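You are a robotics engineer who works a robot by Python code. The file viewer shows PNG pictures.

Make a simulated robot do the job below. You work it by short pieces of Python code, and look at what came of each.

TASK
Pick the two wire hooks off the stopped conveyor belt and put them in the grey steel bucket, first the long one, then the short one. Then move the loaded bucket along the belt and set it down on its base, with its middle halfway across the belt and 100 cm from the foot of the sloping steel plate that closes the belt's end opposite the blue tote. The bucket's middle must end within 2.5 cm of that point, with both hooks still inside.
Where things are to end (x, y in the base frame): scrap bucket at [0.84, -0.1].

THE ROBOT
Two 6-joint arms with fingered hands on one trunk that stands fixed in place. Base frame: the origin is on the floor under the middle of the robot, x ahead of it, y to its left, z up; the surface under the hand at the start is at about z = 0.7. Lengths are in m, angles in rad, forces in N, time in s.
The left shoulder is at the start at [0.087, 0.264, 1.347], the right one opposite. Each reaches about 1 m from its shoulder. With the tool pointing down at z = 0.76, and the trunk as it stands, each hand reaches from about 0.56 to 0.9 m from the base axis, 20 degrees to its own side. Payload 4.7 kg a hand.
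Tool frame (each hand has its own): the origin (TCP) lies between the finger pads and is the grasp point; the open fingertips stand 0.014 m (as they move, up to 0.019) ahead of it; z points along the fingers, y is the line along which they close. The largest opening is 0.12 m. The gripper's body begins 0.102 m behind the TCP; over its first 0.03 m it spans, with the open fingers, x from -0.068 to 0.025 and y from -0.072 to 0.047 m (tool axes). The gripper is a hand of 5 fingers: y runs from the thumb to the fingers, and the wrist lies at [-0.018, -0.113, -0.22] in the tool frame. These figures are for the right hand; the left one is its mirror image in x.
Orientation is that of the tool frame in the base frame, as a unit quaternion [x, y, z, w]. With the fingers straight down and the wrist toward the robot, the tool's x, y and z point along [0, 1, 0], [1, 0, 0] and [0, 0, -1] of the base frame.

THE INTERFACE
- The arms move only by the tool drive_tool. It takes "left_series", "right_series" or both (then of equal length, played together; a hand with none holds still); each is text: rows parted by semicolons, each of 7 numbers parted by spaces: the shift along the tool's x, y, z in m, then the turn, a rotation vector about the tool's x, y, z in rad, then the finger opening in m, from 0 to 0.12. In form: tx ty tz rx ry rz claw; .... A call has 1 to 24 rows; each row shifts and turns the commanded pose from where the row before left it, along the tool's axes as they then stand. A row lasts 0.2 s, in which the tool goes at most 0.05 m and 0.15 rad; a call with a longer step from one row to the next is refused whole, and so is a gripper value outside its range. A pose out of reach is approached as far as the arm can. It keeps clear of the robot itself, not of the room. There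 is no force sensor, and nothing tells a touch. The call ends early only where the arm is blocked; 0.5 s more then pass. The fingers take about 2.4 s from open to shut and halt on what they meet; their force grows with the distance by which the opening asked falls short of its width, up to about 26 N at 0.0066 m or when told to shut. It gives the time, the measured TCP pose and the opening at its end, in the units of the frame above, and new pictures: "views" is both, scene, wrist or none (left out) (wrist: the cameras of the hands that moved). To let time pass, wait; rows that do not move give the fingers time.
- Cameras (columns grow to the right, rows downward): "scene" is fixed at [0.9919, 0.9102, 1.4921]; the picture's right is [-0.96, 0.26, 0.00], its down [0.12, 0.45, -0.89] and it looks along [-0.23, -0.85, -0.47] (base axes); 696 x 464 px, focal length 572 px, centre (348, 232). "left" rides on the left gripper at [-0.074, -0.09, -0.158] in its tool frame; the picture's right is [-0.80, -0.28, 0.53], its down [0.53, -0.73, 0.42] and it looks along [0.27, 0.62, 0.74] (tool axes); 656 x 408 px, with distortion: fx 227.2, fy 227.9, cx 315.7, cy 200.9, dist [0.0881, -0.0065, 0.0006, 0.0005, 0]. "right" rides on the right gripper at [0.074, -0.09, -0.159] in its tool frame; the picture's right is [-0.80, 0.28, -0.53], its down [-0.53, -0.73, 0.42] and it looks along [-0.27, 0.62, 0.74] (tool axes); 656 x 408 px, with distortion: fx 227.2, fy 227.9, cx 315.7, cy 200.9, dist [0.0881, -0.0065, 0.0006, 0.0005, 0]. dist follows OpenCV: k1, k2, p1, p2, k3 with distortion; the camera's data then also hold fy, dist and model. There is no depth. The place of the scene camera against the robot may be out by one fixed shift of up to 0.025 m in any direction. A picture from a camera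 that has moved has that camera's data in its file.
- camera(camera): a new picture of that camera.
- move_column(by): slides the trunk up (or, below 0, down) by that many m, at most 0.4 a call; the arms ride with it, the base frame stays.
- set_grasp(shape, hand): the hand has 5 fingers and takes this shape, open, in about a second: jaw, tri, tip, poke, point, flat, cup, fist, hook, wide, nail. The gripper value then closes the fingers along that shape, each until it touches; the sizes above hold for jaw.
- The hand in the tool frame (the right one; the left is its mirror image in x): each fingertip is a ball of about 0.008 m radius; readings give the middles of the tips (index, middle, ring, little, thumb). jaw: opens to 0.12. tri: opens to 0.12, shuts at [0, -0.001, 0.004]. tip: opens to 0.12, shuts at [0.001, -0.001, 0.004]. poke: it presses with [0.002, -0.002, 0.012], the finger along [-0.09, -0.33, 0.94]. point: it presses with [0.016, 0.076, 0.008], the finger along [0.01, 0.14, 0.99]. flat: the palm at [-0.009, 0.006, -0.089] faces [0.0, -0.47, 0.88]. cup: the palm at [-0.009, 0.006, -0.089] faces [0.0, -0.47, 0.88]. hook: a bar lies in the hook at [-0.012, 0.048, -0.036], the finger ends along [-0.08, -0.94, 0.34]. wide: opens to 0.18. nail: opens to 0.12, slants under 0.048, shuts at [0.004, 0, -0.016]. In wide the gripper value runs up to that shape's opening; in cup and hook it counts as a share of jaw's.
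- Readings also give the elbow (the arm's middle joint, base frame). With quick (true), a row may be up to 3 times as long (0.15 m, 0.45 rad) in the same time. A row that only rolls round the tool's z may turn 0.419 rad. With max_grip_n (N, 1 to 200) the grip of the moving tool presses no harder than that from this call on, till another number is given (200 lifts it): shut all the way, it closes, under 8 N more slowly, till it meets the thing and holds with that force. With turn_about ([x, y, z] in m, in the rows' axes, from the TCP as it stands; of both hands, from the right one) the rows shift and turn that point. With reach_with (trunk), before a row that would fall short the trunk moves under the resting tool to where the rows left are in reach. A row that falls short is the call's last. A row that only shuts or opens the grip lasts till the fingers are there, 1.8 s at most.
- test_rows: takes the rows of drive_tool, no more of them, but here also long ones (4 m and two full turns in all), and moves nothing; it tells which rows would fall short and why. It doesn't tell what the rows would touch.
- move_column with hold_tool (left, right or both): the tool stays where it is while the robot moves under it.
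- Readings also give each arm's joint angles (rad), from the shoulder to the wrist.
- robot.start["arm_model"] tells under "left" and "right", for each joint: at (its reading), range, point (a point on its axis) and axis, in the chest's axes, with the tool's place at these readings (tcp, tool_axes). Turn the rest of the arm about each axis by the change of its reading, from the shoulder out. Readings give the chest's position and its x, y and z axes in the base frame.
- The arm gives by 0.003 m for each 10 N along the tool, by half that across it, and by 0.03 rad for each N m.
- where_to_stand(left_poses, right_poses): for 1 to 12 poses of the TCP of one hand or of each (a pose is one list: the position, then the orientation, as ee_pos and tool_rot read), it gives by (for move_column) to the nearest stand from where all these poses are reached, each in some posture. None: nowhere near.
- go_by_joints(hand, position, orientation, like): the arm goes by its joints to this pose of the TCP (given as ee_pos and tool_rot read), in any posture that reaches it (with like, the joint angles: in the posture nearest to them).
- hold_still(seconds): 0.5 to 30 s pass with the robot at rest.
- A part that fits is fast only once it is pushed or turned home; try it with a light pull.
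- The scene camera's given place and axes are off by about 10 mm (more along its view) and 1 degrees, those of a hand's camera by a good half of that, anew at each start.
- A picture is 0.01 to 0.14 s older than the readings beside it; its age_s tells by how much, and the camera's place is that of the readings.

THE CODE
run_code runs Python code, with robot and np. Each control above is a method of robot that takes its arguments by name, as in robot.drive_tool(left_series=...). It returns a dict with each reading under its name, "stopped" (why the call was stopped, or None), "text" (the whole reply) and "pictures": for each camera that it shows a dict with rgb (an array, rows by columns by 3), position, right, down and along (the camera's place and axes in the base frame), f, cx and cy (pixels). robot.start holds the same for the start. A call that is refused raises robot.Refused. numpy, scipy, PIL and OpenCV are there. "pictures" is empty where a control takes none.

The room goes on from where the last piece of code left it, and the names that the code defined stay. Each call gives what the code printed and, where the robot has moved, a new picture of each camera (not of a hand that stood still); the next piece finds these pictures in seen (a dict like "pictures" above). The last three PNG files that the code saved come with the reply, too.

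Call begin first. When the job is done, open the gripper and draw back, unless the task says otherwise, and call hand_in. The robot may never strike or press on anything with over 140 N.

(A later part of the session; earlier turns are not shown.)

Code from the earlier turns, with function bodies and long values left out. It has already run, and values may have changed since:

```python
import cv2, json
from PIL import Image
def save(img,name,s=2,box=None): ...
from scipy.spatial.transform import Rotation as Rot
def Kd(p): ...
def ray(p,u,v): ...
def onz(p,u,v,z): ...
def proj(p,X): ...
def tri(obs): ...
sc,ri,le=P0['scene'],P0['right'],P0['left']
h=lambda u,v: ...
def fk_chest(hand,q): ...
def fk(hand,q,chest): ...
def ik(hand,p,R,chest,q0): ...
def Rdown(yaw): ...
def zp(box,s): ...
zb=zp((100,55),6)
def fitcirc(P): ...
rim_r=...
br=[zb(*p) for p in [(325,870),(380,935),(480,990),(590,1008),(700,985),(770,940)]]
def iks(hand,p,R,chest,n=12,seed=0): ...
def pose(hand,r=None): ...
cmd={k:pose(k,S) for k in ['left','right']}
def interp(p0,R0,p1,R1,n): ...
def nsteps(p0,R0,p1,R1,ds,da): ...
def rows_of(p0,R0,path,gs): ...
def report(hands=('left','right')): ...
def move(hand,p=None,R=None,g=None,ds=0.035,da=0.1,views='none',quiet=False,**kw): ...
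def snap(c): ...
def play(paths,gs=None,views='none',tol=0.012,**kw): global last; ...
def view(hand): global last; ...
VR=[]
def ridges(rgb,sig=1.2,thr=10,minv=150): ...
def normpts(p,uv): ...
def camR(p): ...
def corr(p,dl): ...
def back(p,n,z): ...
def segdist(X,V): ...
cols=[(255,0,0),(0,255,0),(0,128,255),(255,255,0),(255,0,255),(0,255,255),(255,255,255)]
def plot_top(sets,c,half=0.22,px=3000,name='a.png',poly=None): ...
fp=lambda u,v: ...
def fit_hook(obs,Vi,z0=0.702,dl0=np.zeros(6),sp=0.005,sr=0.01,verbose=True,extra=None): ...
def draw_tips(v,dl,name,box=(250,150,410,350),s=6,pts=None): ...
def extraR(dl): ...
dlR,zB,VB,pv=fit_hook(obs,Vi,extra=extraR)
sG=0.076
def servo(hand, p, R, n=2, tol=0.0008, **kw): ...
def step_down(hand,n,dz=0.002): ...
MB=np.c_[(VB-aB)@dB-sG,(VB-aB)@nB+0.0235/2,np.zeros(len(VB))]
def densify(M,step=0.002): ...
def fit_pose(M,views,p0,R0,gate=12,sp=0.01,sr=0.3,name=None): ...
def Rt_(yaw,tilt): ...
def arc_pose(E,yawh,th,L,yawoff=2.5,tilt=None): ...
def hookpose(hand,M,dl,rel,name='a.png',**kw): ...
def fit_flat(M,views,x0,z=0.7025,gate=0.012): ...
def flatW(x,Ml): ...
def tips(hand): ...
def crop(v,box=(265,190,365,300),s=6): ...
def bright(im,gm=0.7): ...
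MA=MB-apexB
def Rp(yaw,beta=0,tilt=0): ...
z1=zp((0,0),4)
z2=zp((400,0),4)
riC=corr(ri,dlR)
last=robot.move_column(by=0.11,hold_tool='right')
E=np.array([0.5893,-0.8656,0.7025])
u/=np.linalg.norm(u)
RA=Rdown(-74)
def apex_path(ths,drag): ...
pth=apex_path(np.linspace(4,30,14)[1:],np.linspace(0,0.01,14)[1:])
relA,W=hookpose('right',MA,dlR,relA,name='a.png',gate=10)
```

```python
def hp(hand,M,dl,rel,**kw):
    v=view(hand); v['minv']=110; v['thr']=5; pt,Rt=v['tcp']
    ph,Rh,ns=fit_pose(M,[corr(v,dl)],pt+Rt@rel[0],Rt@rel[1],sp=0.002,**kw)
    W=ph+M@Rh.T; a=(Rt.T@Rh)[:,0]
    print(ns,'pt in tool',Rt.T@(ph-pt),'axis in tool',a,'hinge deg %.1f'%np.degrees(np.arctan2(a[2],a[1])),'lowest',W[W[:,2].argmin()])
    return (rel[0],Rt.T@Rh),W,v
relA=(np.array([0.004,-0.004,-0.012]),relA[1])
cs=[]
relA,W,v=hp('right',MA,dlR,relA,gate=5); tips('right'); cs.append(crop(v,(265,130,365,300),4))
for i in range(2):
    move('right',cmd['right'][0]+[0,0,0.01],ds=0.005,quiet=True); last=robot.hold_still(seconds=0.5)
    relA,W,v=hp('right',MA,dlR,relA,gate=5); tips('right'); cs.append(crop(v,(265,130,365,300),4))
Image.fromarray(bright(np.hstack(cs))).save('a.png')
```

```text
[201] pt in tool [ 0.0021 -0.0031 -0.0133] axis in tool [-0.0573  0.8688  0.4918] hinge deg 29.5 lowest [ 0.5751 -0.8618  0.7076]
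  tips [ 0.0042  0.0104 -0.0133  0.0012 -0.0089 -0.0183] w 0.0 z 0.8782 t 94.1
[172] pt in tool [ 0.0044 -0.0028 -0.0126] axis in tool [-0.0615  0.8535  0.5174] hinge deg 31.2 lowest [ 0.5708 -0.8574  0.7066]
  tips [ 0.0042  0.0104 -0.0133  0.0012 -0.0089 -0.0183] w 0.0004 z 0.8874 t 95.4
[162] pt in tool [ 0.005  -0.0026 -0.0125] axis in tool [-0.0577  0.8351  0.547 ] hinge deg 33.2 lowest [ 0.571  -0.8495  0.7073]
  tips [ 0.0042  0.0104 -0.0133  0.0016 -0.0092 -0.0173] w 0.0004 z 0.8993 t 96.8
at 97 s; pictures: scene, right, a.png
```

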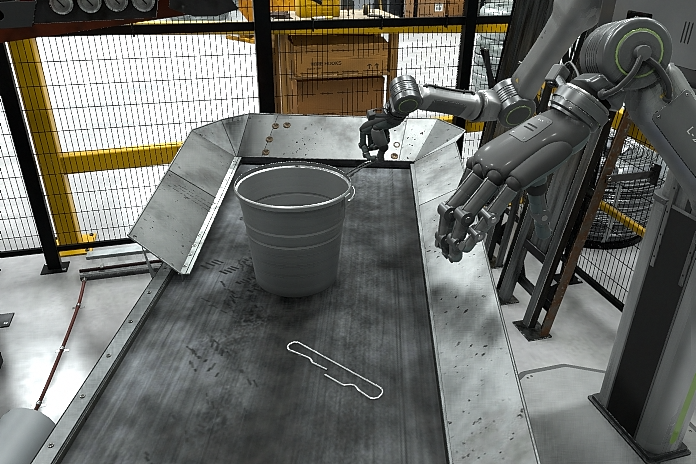

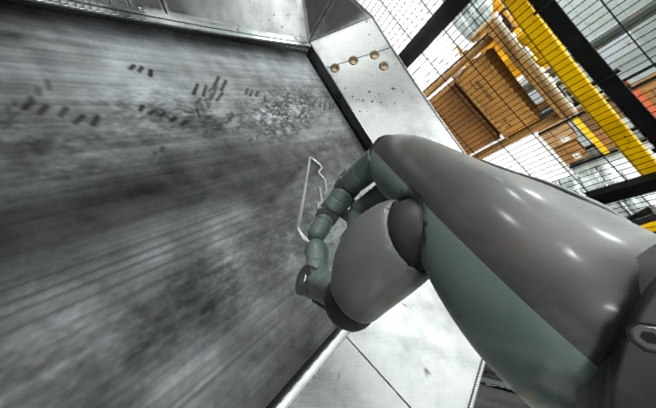

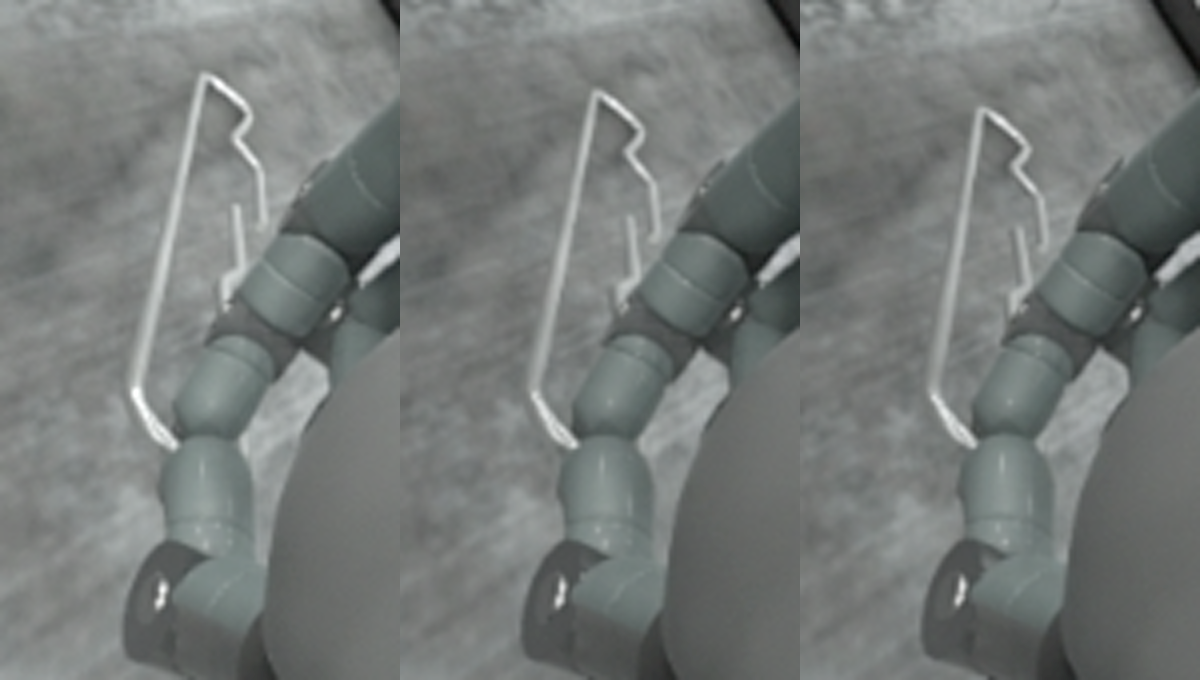

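```python
cs=[]; th0,dg0=33,0.022
for th,dg in [(43,0.03),(53,0.04),(63,0.05)]:
    pth=apex_path(np.linspace(th0,th,7)[1:],np.linspace(dg0,dg,7)[1:])
    if not play({'right':pth}): break
    last=robot.hold_still(seconds=0.5)
    relA=(relA[0],Rot.from_euler('x',th-th0,degrees=True).as_matrix()@relA[1]); th0,dg0=th,dg
    relA,W,v=hp('right',MA,dlR,relA,gate=6); tips('right'); cs.append(crop(v,(265,160,365,330),4))
    t=np.array(last['right_fingertips'])
    if t[0,2]-t[4,2]>0.007 or t[0,1]-t[4,1]<0.017: print('halt'); break
Image.fromarray(bright(np.hstack(cs))).save('a.png')
save(bright(snap('scene')['rgb']),'b.png',6,(300,60,450,220))
```

```text
[138] pt in tool [ 0.0032 -0.0026 -0.0131] axis in tool [-0.0818  0.7354  0.6727] hinge deg 42.5 lowest [ 0.5567 -0.8468  0.7081]
  tips [ 0.0042  0.0104 -0.0133  0.0021 -0.0081 -0.0176] w 0.0008 z 0.9453 t 98.9
[60] pt in tool [ 0.0036 -0.002  -0.0134] axis in tool [-0.0873  0.6101  0.7875] hinge deg 52.2 lowest [ 0.5516 -0.8395  0.7077]
  tips [ 0.0042  0.0104 -0.0133  0.0019 -0.0065 -0.0191] w 0.0009 z 0.9871 t 101.8
halt
at 102 s; pictures: scene, right, a.png, b.png
```

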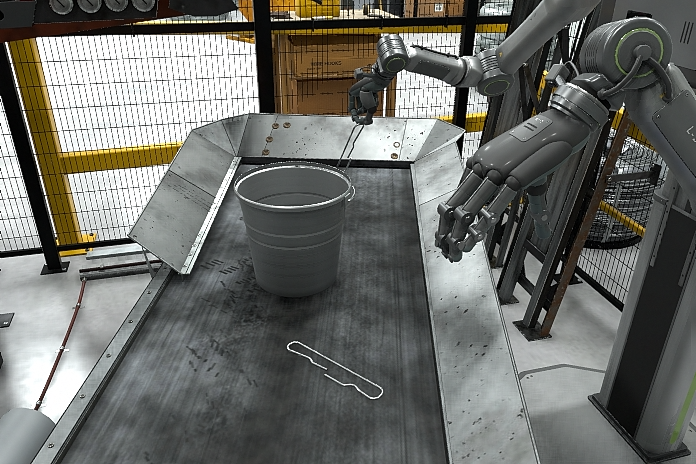

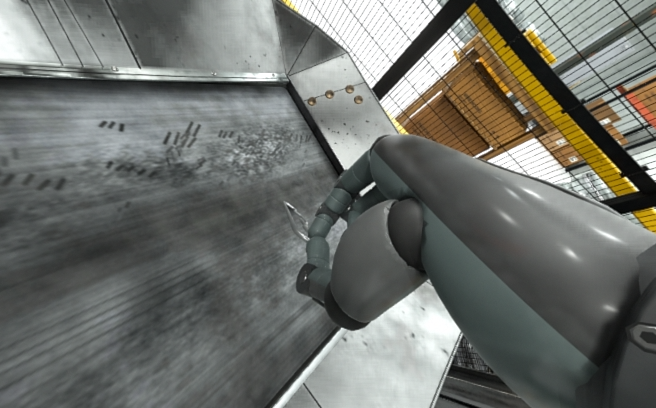

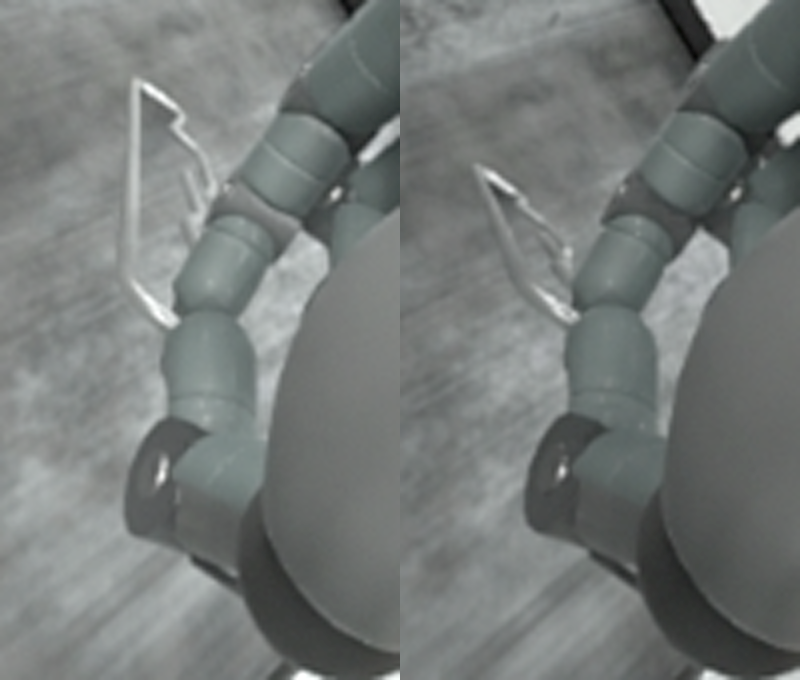

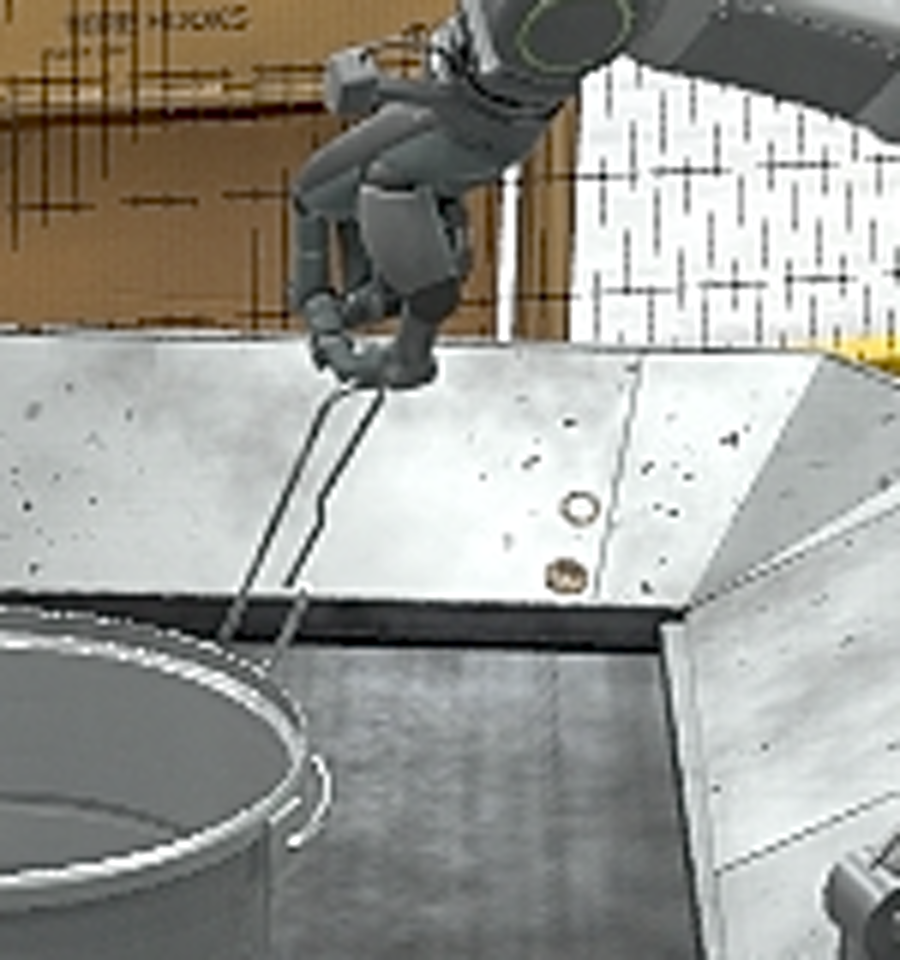

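```python
ch=np.array(last['chest position']); print(last['right_ee_pos'],last['right_joint angles'],last['trunk travel left (down, up)'])
for p in [(0.52,-0.62,1.03),(0.54,-0.70,1.05),(0.55,-0.70,1.1),(0.6,-0.58,1.2),(0.62,-0.55,1.36),(0.775,-0.32,1.36),(0.82,-0.32,1.36),(0.775,-0.32,1.07),(0.85,-0.3,1.05)]:
    s=''
    for yaw in [-100,-74,-50,-25,0,25,50,75,100]:
        q=last['right_joint angles']; best=None
        for b in [10,0,-10,-20,-30,-40]:
            q,e=ik('right',np.array(p),Rp(yaw,b),ch,q)
            if e<1e-3: best=b
        s+=' %d:%s'%(yaw,best)
    print(p,s)
```

```text
[0.5262, -0.6153, 0.9871] [0.133, 0.74, 0.0, 1.798, 0.124, -1.752, 1.332] [-0.926, 0.014]
(0.52, -0.62, 1.03)  -100:-40 -74:-40 -50:-40 -25:-40 0:-40 25:-40 50:-40 75:-40 100:-40
(0.54, -0.7, 1.05)  -100:-40 -74:-40 -50:-40 -25:-40 0:-40 25:-40 50:-40 75:-40 100:-40
(0.55, -0.7, 1.1)  -100:-40 -74:-40 -50:-40 -25:-40 0:-40 25:-40 50:-40 75:-40 100:None
(0.6, -0.58, 1.2)  -100:None -74:None -50:-20 -25:-30 0:-30 25:-30 50:-20 75:-20 100:None
(0.62, -0.55, 1.36)  -100:None -74:None -50:None -25:0 0:-10 25:-10 50:-10 75:10 100:None
(0.775, -0.32, 1.36)  -100:None -74:None -50:None -25:10 0:-40 25:-40 50:-10 75:0 100:None
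(0.82, -0.32, 1.36)  -100:None -74:None -50:-30 -25:-30 0:-30 25:-20 50:-20 75:-20 100:-40
(0.775, -0.32, 1.07)  -100:-40 -74:-40 -50:-40 -25:-40 0:-40 25:-30 50:-40 75:-40 100:-40
(0.85, -0.3, 1.05)  -100:-40 -74:-20 -50:-20 -25:-20 0:-20 25:-10 50:-10 75:None 100:None
at 102 s; pictures: none, as the robot has not moved
```

```python
for z in [0.96,0.965,0.97]:
    print(z,fitcirc([onz(riC,*p,z) for p in rim_r]))
print(fitcirc([onz(riC,*p,0.70) for p in br]))
bail_r=[zb(*p) for p in [(120,487),(205,625),(280,700),(480,815),(740,872),(930,838),(1050,725)]]
def circ3(c,r,z,n=72): 
    w=np.linspace(0,2*np.pi,n+1); return np.c_[c[0]+r*np.cos(w),c[1]+r*np.sin(w),np.full(n+1,z)]
def overlay(v,curves,s=2,box=None):
    box=box or (0,0,v['rgb'].shape[1],v['rgb'].shape[0])
    im=cv2.resize(v['rgb'][box[1]:box[3],box[0]:box[2]],None,fx=s,fy=s,interpolation=cv2.INTER_CUBIC)
    for C,col in zip(curves,cols*3):
        C=np.array(C); C=C[(C-v['position'])@v['along']>0.02]
        uv=(proj(v,C)-box[:2]+.5)*s-.5
        for x in uv:
            if np.abs(x).max()<1e4: cv2.circle(im,(int(round(x[0])),int(round(x[1]))),1,col,-1)
    return im
cB,rB,_=fitcirc([onz(riC,*p,0.965) for p in rim_r])
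cs=[circ3(cB,rB,0.965,144),circ3(cB,0.102,0.70)]
Image.fromarray(np.hstack([overlay(corr(VR[1],dlR),cs,3,(240,0,440,170)),overlay(corr(VR[5],dlR),cs,3,(310,0,530,170))])).save('a.png')
def check(hand,wps,ch=None,q=None,n=6):
    ch=np.array(last['chest position']) if ch is None else ch; q=np.array(last[hand+'_joint angles']) if q is None else q
    p0,R0=cmd[hand]
    for p,R in wps:
        p=np.array(p,float); em=0;dm=0
        for pp,RR in interp(p0,R0,p,R,n):
            q2,e=ik(hand,pp,RR,ch,q); em=max(em,e); dm=max(dm,np.abs(q2-q).max()); q=q2
        print(p,q.round(2),'err %.4f dq %.2f'%(em,dm),'elbow',fk(hand,q,ch)[2][3].round(2)); p0,R0=p,R
check('right',[((0.53,-0.68,1.04),Rp(-74,-15)),((0.54,-0.70,1.10),Rp(-74,-15)),((0.6,-0.62,1.12),Rp(-20,-15)),((0.62,-0.60,1.25),Rp(0,-15)),((0.66,-0.55,1.37),Rp(0,-5)),((0.72,-0.33,1.37),Rp(0,-5)),((0.72,-0.33,1.37),Rp(0,0)),((0.72,-0.32,1.2),Rp(0,-15)),((0.70,-0.28,1.05),Rp(-30,-10)),((0.66,-0.24,0.99),Rp(-35,0))])
```

```text
0.96 (array([ 0.7786, -0.3194]), np.float64(0.13667725798778926), np.float64(0.001220205944053207))
0.965 (array([ 0.7743, -0.3209]), np.float64(0.13490147410744988), np.float64(0.0012043523772049774))
0.97 (array([ 0.7699, -0.3224]), np.float64(0.13312569022710768), np.float64(0.0011884988103567304))
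(array([ 0.7784, -0.3184]), np.float64(0.10236998441597679), np.float64(0.0001983943182234872))
[ 0.53 -0.68  1.04] [ 0.21  1.01  0.    1.56  0.64 -1.67  1.29] err 0.0000 dq 0.10 elbow [ 0.17 -0.62  1.24]
[ 0.54 -0.7   1.1 ] [ 0.27  1.11  0.    1.53  0.73 -1.71  1.27] err 0.0000 dq 0.02 elbow [ 0.19 -0.64  1.28]
[ 0.6  -0.62  1.12] [ 0.39  1.02  0.    1.53  0.88 -1.58  0.41] err 0.0000 dq 0.15 elbow [ 0.23 -0.62  1.26]
[ 0.62 -0.6   1.25] [ 0.62  1.1   0.    1.49  1.08 -1.75  0.11] err 0.0000 dq 0.05 elbow [ 0.28 -0.62  1.33]
[ 0.66 -0.55  1.37] [ 0.83  1.1   0.    1.56  1.06 -1.81  0.22] err 0.0000 dq 0.04 elbow [ 0.33 -0.61  1.38]
[ 0.72 -0.33  1.37] [ 1.02  0.62  0.    1.65  0.66 -2.01  0.35] err 0.0238 dq 0.09 elbow [ 0.45 -0.45  1.32]
[ 0.72 -0.33  1.37] [ 0.99  0.62  0.    1.74  0.62 -2.01  0.37] err 0.0214 dq 0.01 elbow [ 0.45 -0.45  1.31]
[ 0.72 -0.32  1.2 ] [ 0.84  0.45  0.    1.56  0.45 -1.99  0.24] err 0.0093 dq 0.04 elbow [ 0.43 -0.4   1.23]
[ 0.7  -0.28  1.05] [ 0.6   0.18  0.    1.63 -0.08 -1.83  0.6 ] err 0.0000 dq 0.09 elbow [ 0.35 -0.31  1.12]
[ 0.66 -0.24  0.99] [ 0.4  -0.06  0.    1.75 -0.45 -1.61  0.6 ] err 0.0000 dq 0.06 elbow [ 0.26 -0.23  1.07]
at 102 s; pictures: a.png
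```

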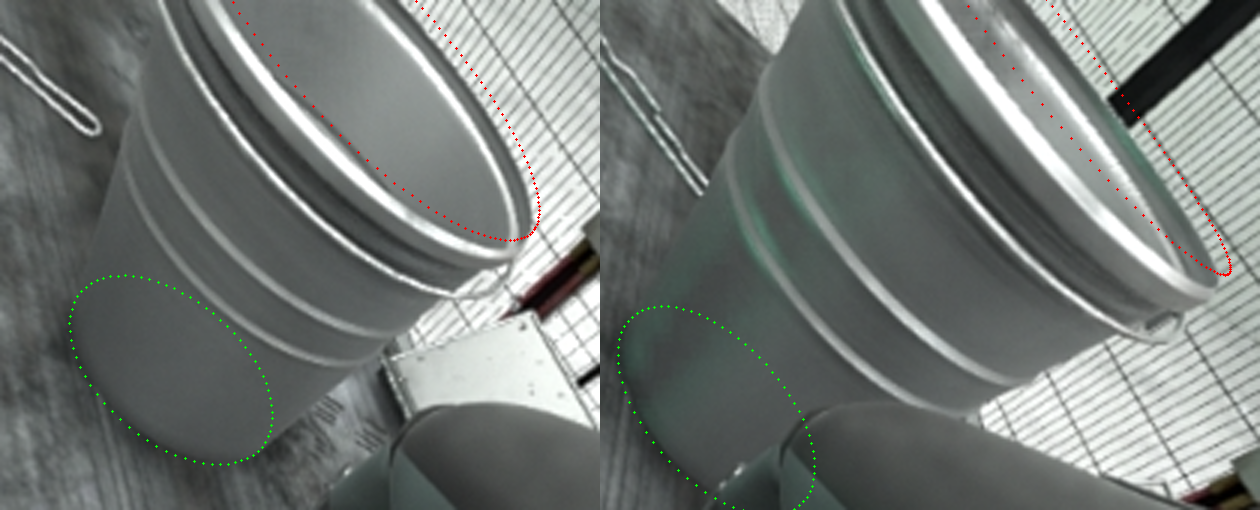

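```python
for p in [(0.70,-0.36,1.33),(0.74,-0.4,1.33),(0.78,-0.42,1.33),(0.775,-0.32,1.33)]:
  for yaw in [0,20,45]:
    q=np.array([1.0,0.6,0,1.6,0.6,-1.9,0.3]); s=''
    for b in [10,0,-10,-20,-30]:
        q,e=ik('right',np.array(p),Rp(yaw,b),ch,q); s+='  %d: j4 %.2f j6 %.2f e %.3f'%(b,q[3],q[5],e)
    print(p,yaw,s)
ga=np.array([0.004,-0.003,-0.013])
def apex_pose(th,dg,b,yaw=-74):
    g=E+u*dg+0.371*(u*np.cos(np.radians(th))+np.array([0,0,1.])*np.sin(np.radians(th))); R=Rp(yaw,b)
    return g-R@ga,R
pth=[apex_pose(53+12*s,0.04+0.01*s,-12*s) for s in np.linspace(0,1,9)[1:]]
play({'right':pth}); last=robot.hold_still(seconds=0.5); report(['right'])
relA,W,v=hp('right',MA,dlR,relA,gate=6); tips('right')
Image.fromarray(bright(crop(v,(245,160,365,330),5))).save('a.png')
save(bright(snap('scene')['rgb']),'b.png',6,(300,50,450,210))
```

```text
(0.7, -0.36, 1.33) 0   10: j4 1.95 j6 -1.84 e 0.000  0: j4 1.82 j6 -1.99 e 0.000  -10: j4 1.66 j6 -2.01 e 0.025  -20: j4 1.48 j6 -2.01 e 0.056  -30: j4 0.70 j6 -2.01 e 0.082
(0.7, -0.36, 1.33) 20   10: j4 1.85 j6 -1.65 e 0.000  0: j4 1.73 j6 -1.85 e 0.000  -10: j4 1.60 j6 -2.01 e 0.006  -20: j4 1.45 j6 -2.01 e 0.047  -30: j4 0.68 j6 -2.01 e 0.079
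(0.7, -0.36, 1.33) 45   10: j4 1.63 j6 -1.60 e 0.000  0: j4 1.57 j6 -1.82 e 0.000  -10: j4 1.48 j6 -2.01 e 0.001  -20: j4 1.40 j6 -2.01 e 0.048  -30: j4 0.54 j6 -2.01 e 0.081
(0.74, -0.4, 1.33) 0   10: j4 1.78 j6 -1.72 e 0.000  0: j4 1.63 j6 -1.87 e 0.000  -10: j4 1.46 j6 -1.99 e 0.000  -20: j4 1.22 j6 -2.01 e 0.024  -30: j4 0.75 j6 -2.01 e 0.036
(0.74, -0.4, 1.33) 20   10: j4 1.66 j6 -1.57 e 0.000  0: j4 1.53 j6 -1.77 e 0.000  -10: j4 1.39 j6 -1.94 e 0.000  -20: j4 1.19 j6 -2.01 e 0.017  -30: j4 0.73 j6 -2.01 e 0.034
(0.74, -0.4, 1.33) 45   10: j4 1.41 j6 -1.59 e 0.000  0: j4 1.34 j6 -1.78 e 0.000  -10: j4 1.24 j6 -1.94 e 0.000  -20: j4 1.09 j6 -2.01 e 0.021  -30: j4 0.65 j6 -2.01 e 0.037
(0.78, -0.42, 1.33) 0   10: j4 1.61 j6 -1.63 e 0.000  0: j4 1.45 j6 -1.78 e 0.000  -10: j4 1.26 j6 -1.89 e 0.000  -20: j4 1.02 j6 -1.96 e 0.000  -30: j4 0.70 j6 -1.97 e 0.000
(0.78, -0.42, 1.33) 20   10: j4 1.47 j6 -1.53 e 0.000  0: j4 1.34 j6 -1.71 e 0.000  -10: j4 1.17 j6 -1.85 e 0.000  -20: j4 0.95 j6 -1.94 e 0.000  -30: j4 0.66 j6 -1.96 e 0.000
(0.78, -0.42, 1.33) 45   10: j4 1.19 j6 -1.58 e 0.000  0: j4 1.10 j6 -1.74 e 0.000  -10: j4 0.99 j6 -1.87 e 0.000  -20: j4 0.84 j6 -1.96 e 0.000  -30: j4 0.64 j6 -1.98 e 0.000
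(0.775, -0.32, 1.33) 0   10: j4 1.72 j6 -1.78 e 0.000  0: j4 1.56 j6 -1.90 e 0.000  -10: j4 1.38 j6 -1.99 e 0.000  -20: j4 1.11 j6 -2.01 e 0.014  -30: j4 0.75 j6 -2.01 e 0.017
(0.775, -0.32, 1.33) 20   10: j4 1.62 j6 -1.65 e 0.000  0: j4 1.48 j6 -1.81 e 0.000  -10: j4 1.32 j6 -1.94 e 0.000  -20: j4 1.09 j6 -2.01 e 0.006  -30: j4 0.74 j6 -2.01 e 0.013
(0.775, -0.32, 1.33) 45   10: j4 1.39 j6 -1.62 e 0.000  0: j4 1.30 j6 -1.79 e 0.000  -10: j4 1.18 j6 -1.93 e 0.000  -20: j4 1.00 j6 -2.01 e 0.006  -30: j4 0.69 j6 -2.01 e 0.015
right t 104.3 p [ 0.5375 -0.6649  1.0259] err [-0.0009  0.0007  0.0005] rot err [ 0.0011 -0.0013  0.003 ] w 0.001 q [ 0.206  0.958  0.     1.613  0.541 -1.689  1.311] chest [0.006, -0.0018, 1.4468] stopped None
[81] pt in tool [ 0.0035 -0.0021 -0.0133] axis in tool [-0.0825  0.6177  0.7821] hinge deg 51.7 lowest [ 0.5495 -0.8322  0.7082]
  tips [ 0.0042  0.0104 -0.0133  0.0019 -0.0065 -0.0191] w 0.001 z 1.0259 t 104.3
at 104 s; pictures: scene, right, a.png, b.png
```

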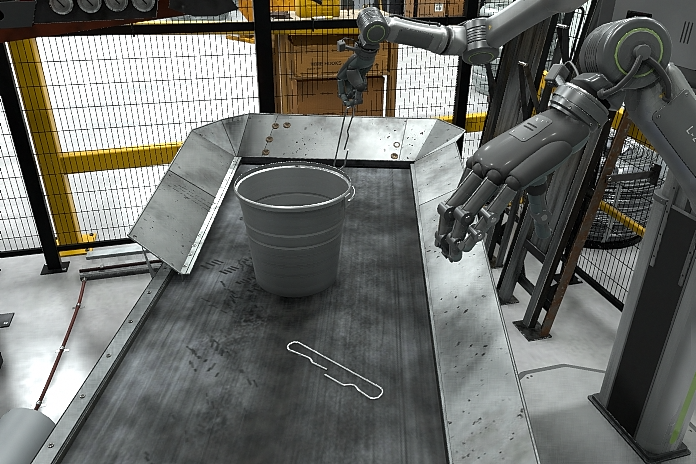

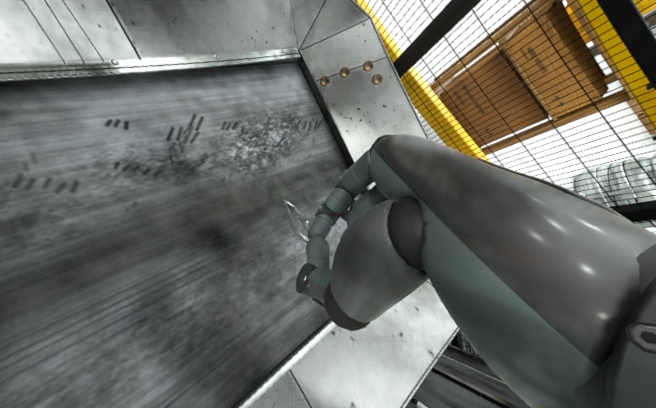

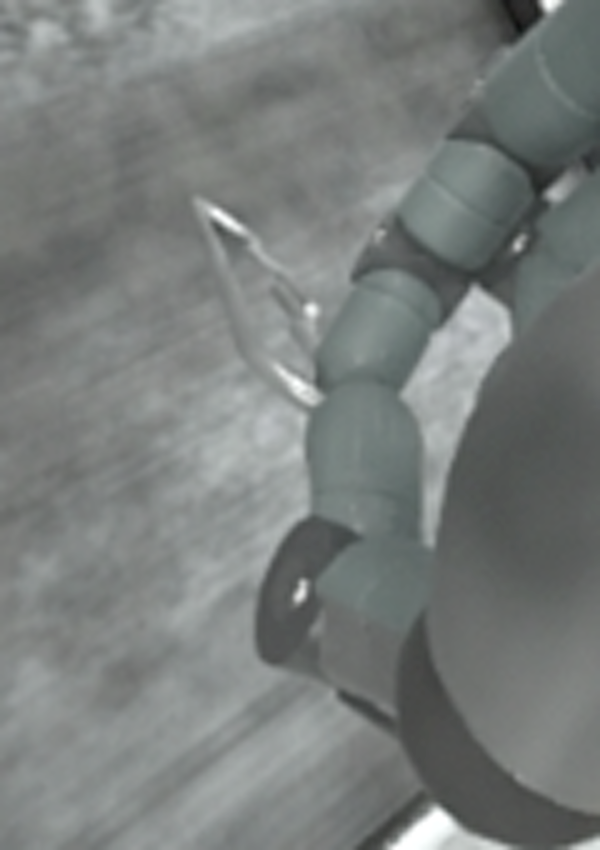

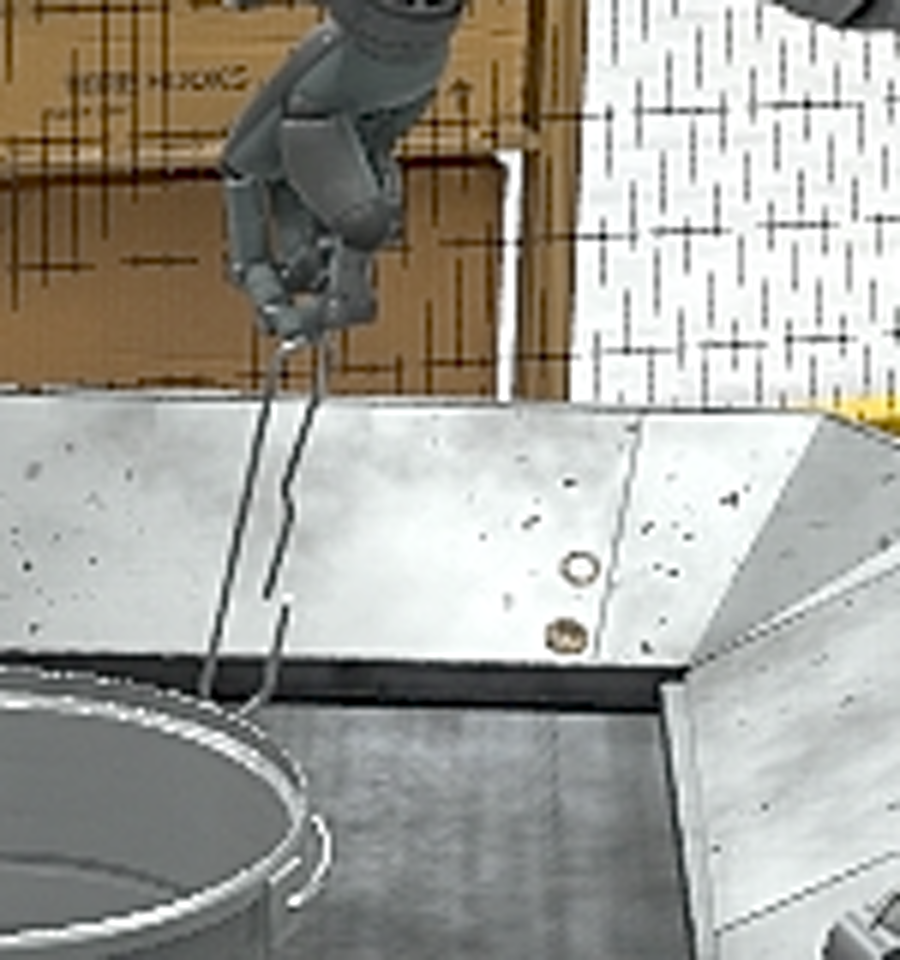

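```python
cs=[]
for i in range(4):
    move('right',cmd['right'][0]+[0,-0.005,0.012],ds=0.003,quiet=True); last=robot.hold_still(seconds=0.7)
    relA,W,v=hp('right',MA,dlR,relA,gate=9); tips('right'); cs.append(crop(v,(245,170,345,310),3))
    t=np.array(last['right_fingertips'])
    if t[0,2]-t[4,2]>0.008 or t[0,1]-t[4,1]<0.0155: print('halt'); break
Image.fromarray(bright(np.hstack(cs))).save('a.png')
save(bright(snap('scene')['rgb']),'b.png',6,(300,40,450,200))
```

```text
[56] pt in tool [ 0.0037 -0.0025 -0.013 ] axis in tool [-0.095   0.5549  0.8265] hinge deg 56.1 lowest [ 0.5391 -0.813   0.7077]
  tips [ 0.0042  0.0104 -0.0133  0.0019 -0.0065 -0.0191] w 0.001 z 1.0368 t 106.4
[13] pt in tool [ 0.003  -0.0042 -0.0124] axis in tool [-0.2302  0.4977  0.8363] hinge deg 59.2 lowest [ 0.498  -0.8056  0.7205]
  tips [ 0.0086  0.0057 -0.0143  0.0035 -0.005  -0.0185] w 0.0 z 1.0501 t 109.0
halt
at 109 s; pictures: scene, right, a.png, b.png
```

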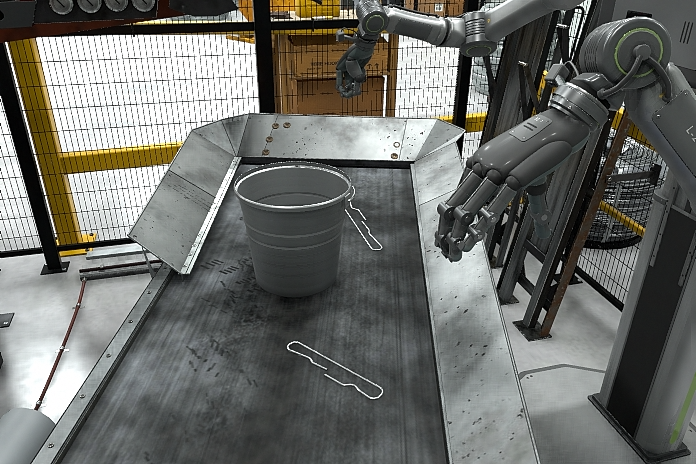

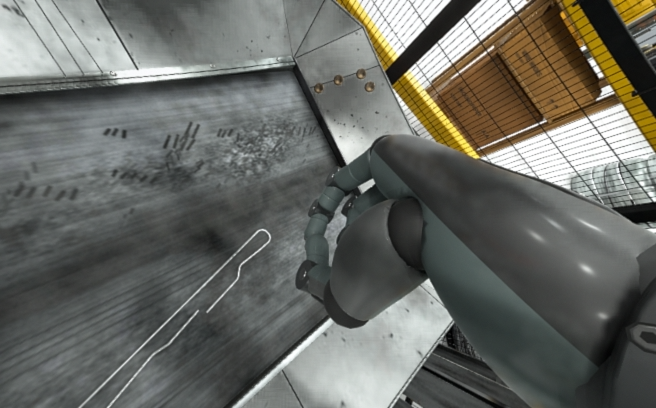

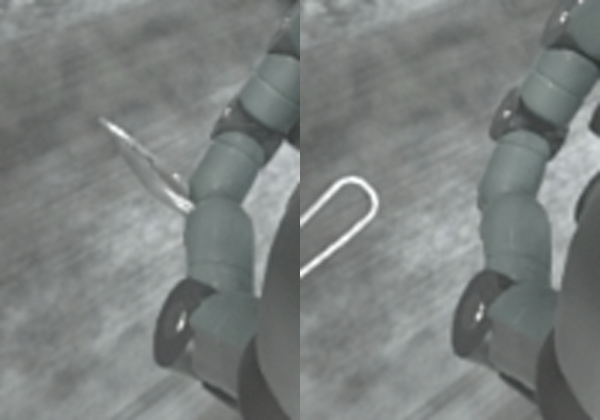

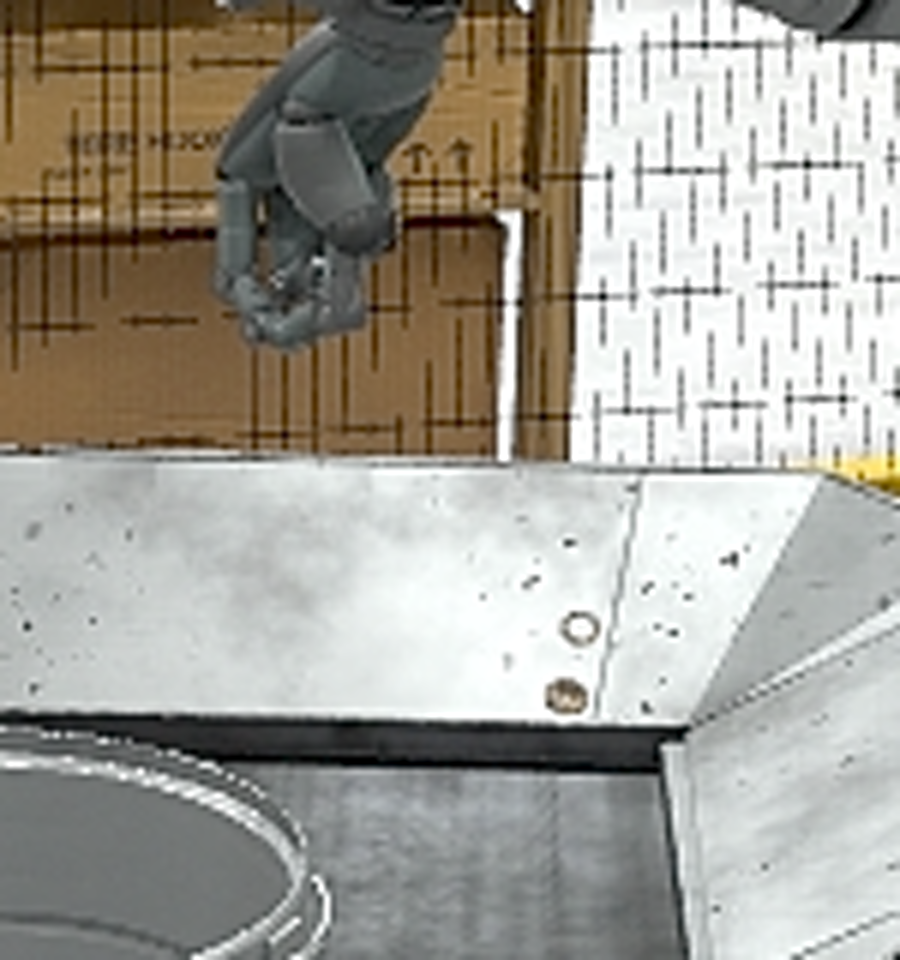

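```python
move('right',(0.55,-0.55,0.95),Rdown(-40),g=0.014,da=0.12,max_grip_n=8)
move('right',(0.54,-0.48,0.86),Rdown(0),da=0.12)
robot.hold_still(seconds=0.5)
v=view('right'); vv=corr(v,dlR)
uv=ridges(v['rgb']); X,t=back(vv,normpts(vv,uv),0.7025); m=(t>0)&(np.abs(X[:,0]-0.53)<0.15)&(np.abs(X[:,1]+0.57)<0.24)
plot_top([X[m]],(0.53,-0.57),half=0.25,px=2000)
```

```text
right t 110.8 p [ 0.5496 -0.5501  0.95  ] err [-0.0004 -0.0001  0.    ] rot err [0.     0.     0.0028] w 0.0144 q [ 0.061  0.661  0.     1.831  0.201 -1.403  0.853] chest [0.0039, -0.0001, 1.4468] stopped None
right t 112.6 p [ 0.5401 -0.481   0.8601] err [ 0.0001 -0.001   0.0001] rot err [ 0.0014 -0.0014  0.0028] w 0.0144 q [-0.016  0.569  0.     1.676  0.536 -0.995  0.059] chest [0.0039, -0.0001, 1.4468] stopped None
at 113 s; pictures: scene, right, a.png
```

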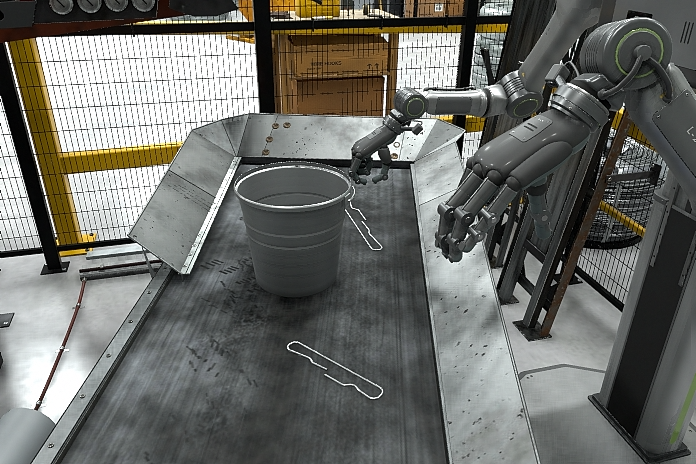

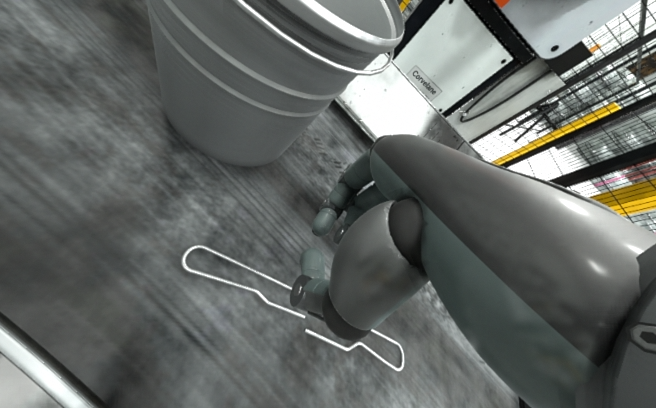

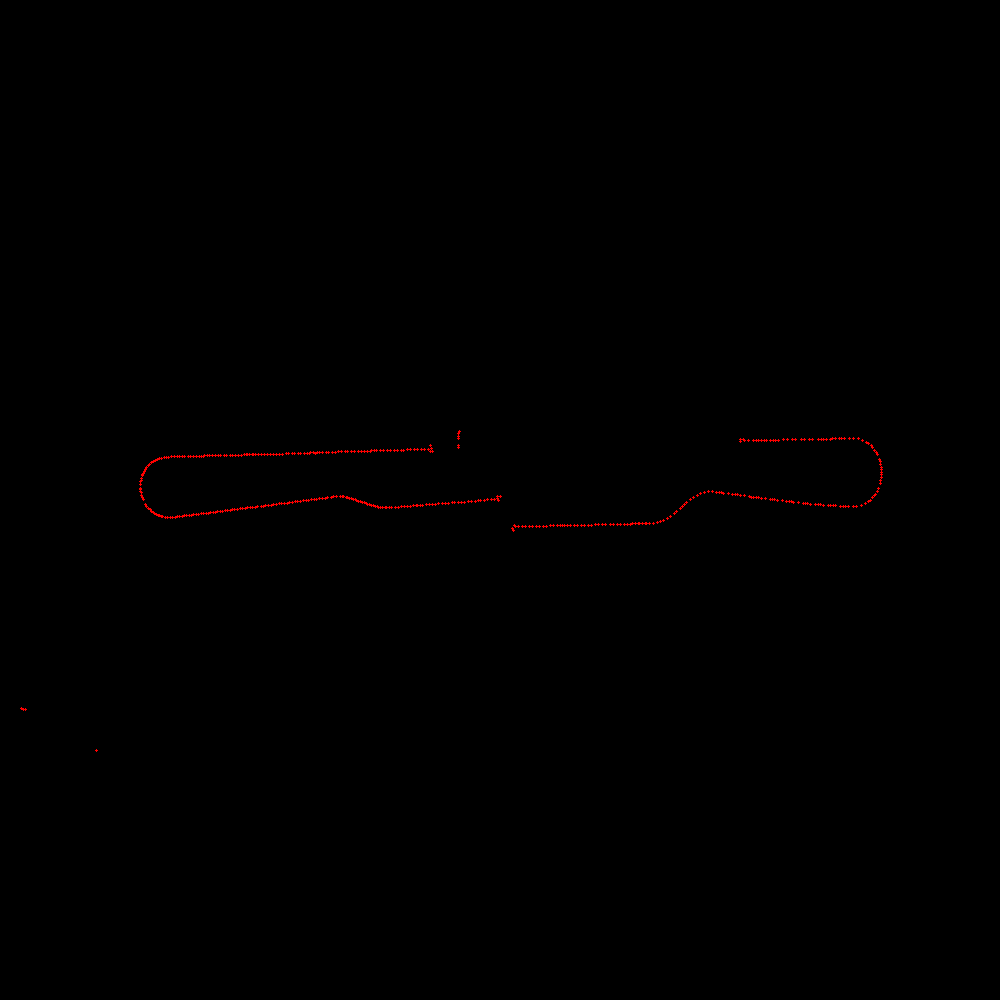

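```python
xB,WB=fit_flat(MB,[vv],[0.5415,-0.476,np.radians(-88.6)])
gl=np.array([0.030-sG,-0.0280+0.0235/2,0])
MC=MB-gl
Gp=flatW(xB,gl)[0]; yawG=np.degrees(xB[2])+90+5.6; RG=Rdown(yawG); print(Gp,yawG)
PG=np.r_[Gp,0]-RG@np.array([0.0035,-0.0005,0])
check('right',[(PG+[0,0,0.69],RG),((0.53,-0.47,0.86),Rt_(yawG,30)),((0.535,-0.53,0.98),Rt_(yawG,60)),((0.54,-0.56,1.025),Rt_(yawG,82)),((0.54,-0.55,1.33),Rt_(0,82)),((0.76,-0.32,1.33),Rt_(0,82)),((0.76,-0.32,1.04),Rt_(0,82)),((0.76,-0.2,0.99),Rt_(0,60))])
move('right',PG+[0,0,0.75],RG,g=0.012)
move('right',PG+[0,0,0.712],RG,ds=0.015)
last=robot.hold_still(seconds=0.5); v=view('right')
xB2,WB2=fit_flat(MB,[corr(v,dlR)],xB); pt,Rt=v['tcp']; print('wire in tool',Rt.T@(np.r_[flatW(xB2,gl)[0],0.7025]-pt)); tips('right')
draw_tips(v,dlR,'b.png',box=(230,170,380,320),s=6,pts=np.c_[WB2,np.full(len(VB),zB)])
```

```text
flat fit [ 0.5419 -0.4754] -88.42158092123323 443 0.0003282024427416617
[ 0.5244 -0.4299] 7.178419078766771
[ 0.5253 -0.4333  0.69  ] [ 0.05  0.35  0.    1.15  0.66 -0.61 -0.44] err 0.0000 dq 0.11 elbow [ 0.12 -0.41  1.05]
[ 0.53 -0.47  0.86] [ 0.05  0.69  0.    1.28  1.44 -0.96 -0.42] err 0.0000 dq 0.13 elbow [ 0.12 -0.53  1.12]
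[ 0.535 -0.53   0.98 ] [ 0.21  0.85  0.    0.86  2.07 -1.36 -0.54] err 0.0000 dq 0.14 elbow [ 0.18 -0.58  1.18]
[ 0.54  -0.56   1.025] [ 0.51  0.82  0.    0.17  2.18 -1.79 -0.64] err 0.0111 dq 0.19 elbow [ 0.29 -0.56  1.22]
[ 0.54 -0.55  1.33] [ 0.04  1.34  0.    1.36  2.78 -1.11 -0.03] err 0.0000 dq 0.43 elbow [ 0.11 -0.68  1.35]
[ 0.76 -0.32  1.33] [ 0.64  0.74  0.    1.31  1.86 -1.03  0.5 ] err 0.0000 dq 0.17 elbow [ 0.34 -0.52  1.23]
[ 0.76 -0.32  1.04] [ 0.65  0.5   0.    0.51  2.06 -1.2  -0.38] err 0.0000 dq 0.28 elbow [ 0.36 -0.44  1.18]
[ 0.76 -0.2   0.99] [ 0.52  0.33  0.    1.03  1.39 -0.94 -0.02] err 0.0000 dq 0.14 elbow [ 0.32 -0.38  1.12]
right t 114.8 p [ 0.5222 -0.4326  0.7507] err [-0.0031  0.0007  0.0007] rot err [ 0.0043 -0.0011  0.0035] w 0.0132 q [-0.021  0.396  0.     1.424  0.569 -0.782 -0.271] chest [0.0038, 0.0003, 1.4468] stopped None
right t 115.9 p [ 0.5225 -0.4312  0.7142] err [-0.0028  0.0021  0.0022] rot err [ 0.0043 -0.0011  0.0035] w 0.0132 q [ 0.009  0.37   0.     1.283  0.611 -0.686 -0.361] chest [0.0039, 0.0002, 1.4468] stopped None
flat fit [ 0.5438 -0.4765] -88.42344231357171 375 0.00043228822481382654
wire in tool [-0.0002  0.0039  0.0115]
  tips [ 0.0048  0.0153 -0.0152  0.0035 -0.0153 -0.0169] w 0.0132 z 0.714 t 116.4
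at 116 s; pictures: scene, right, b.png
```

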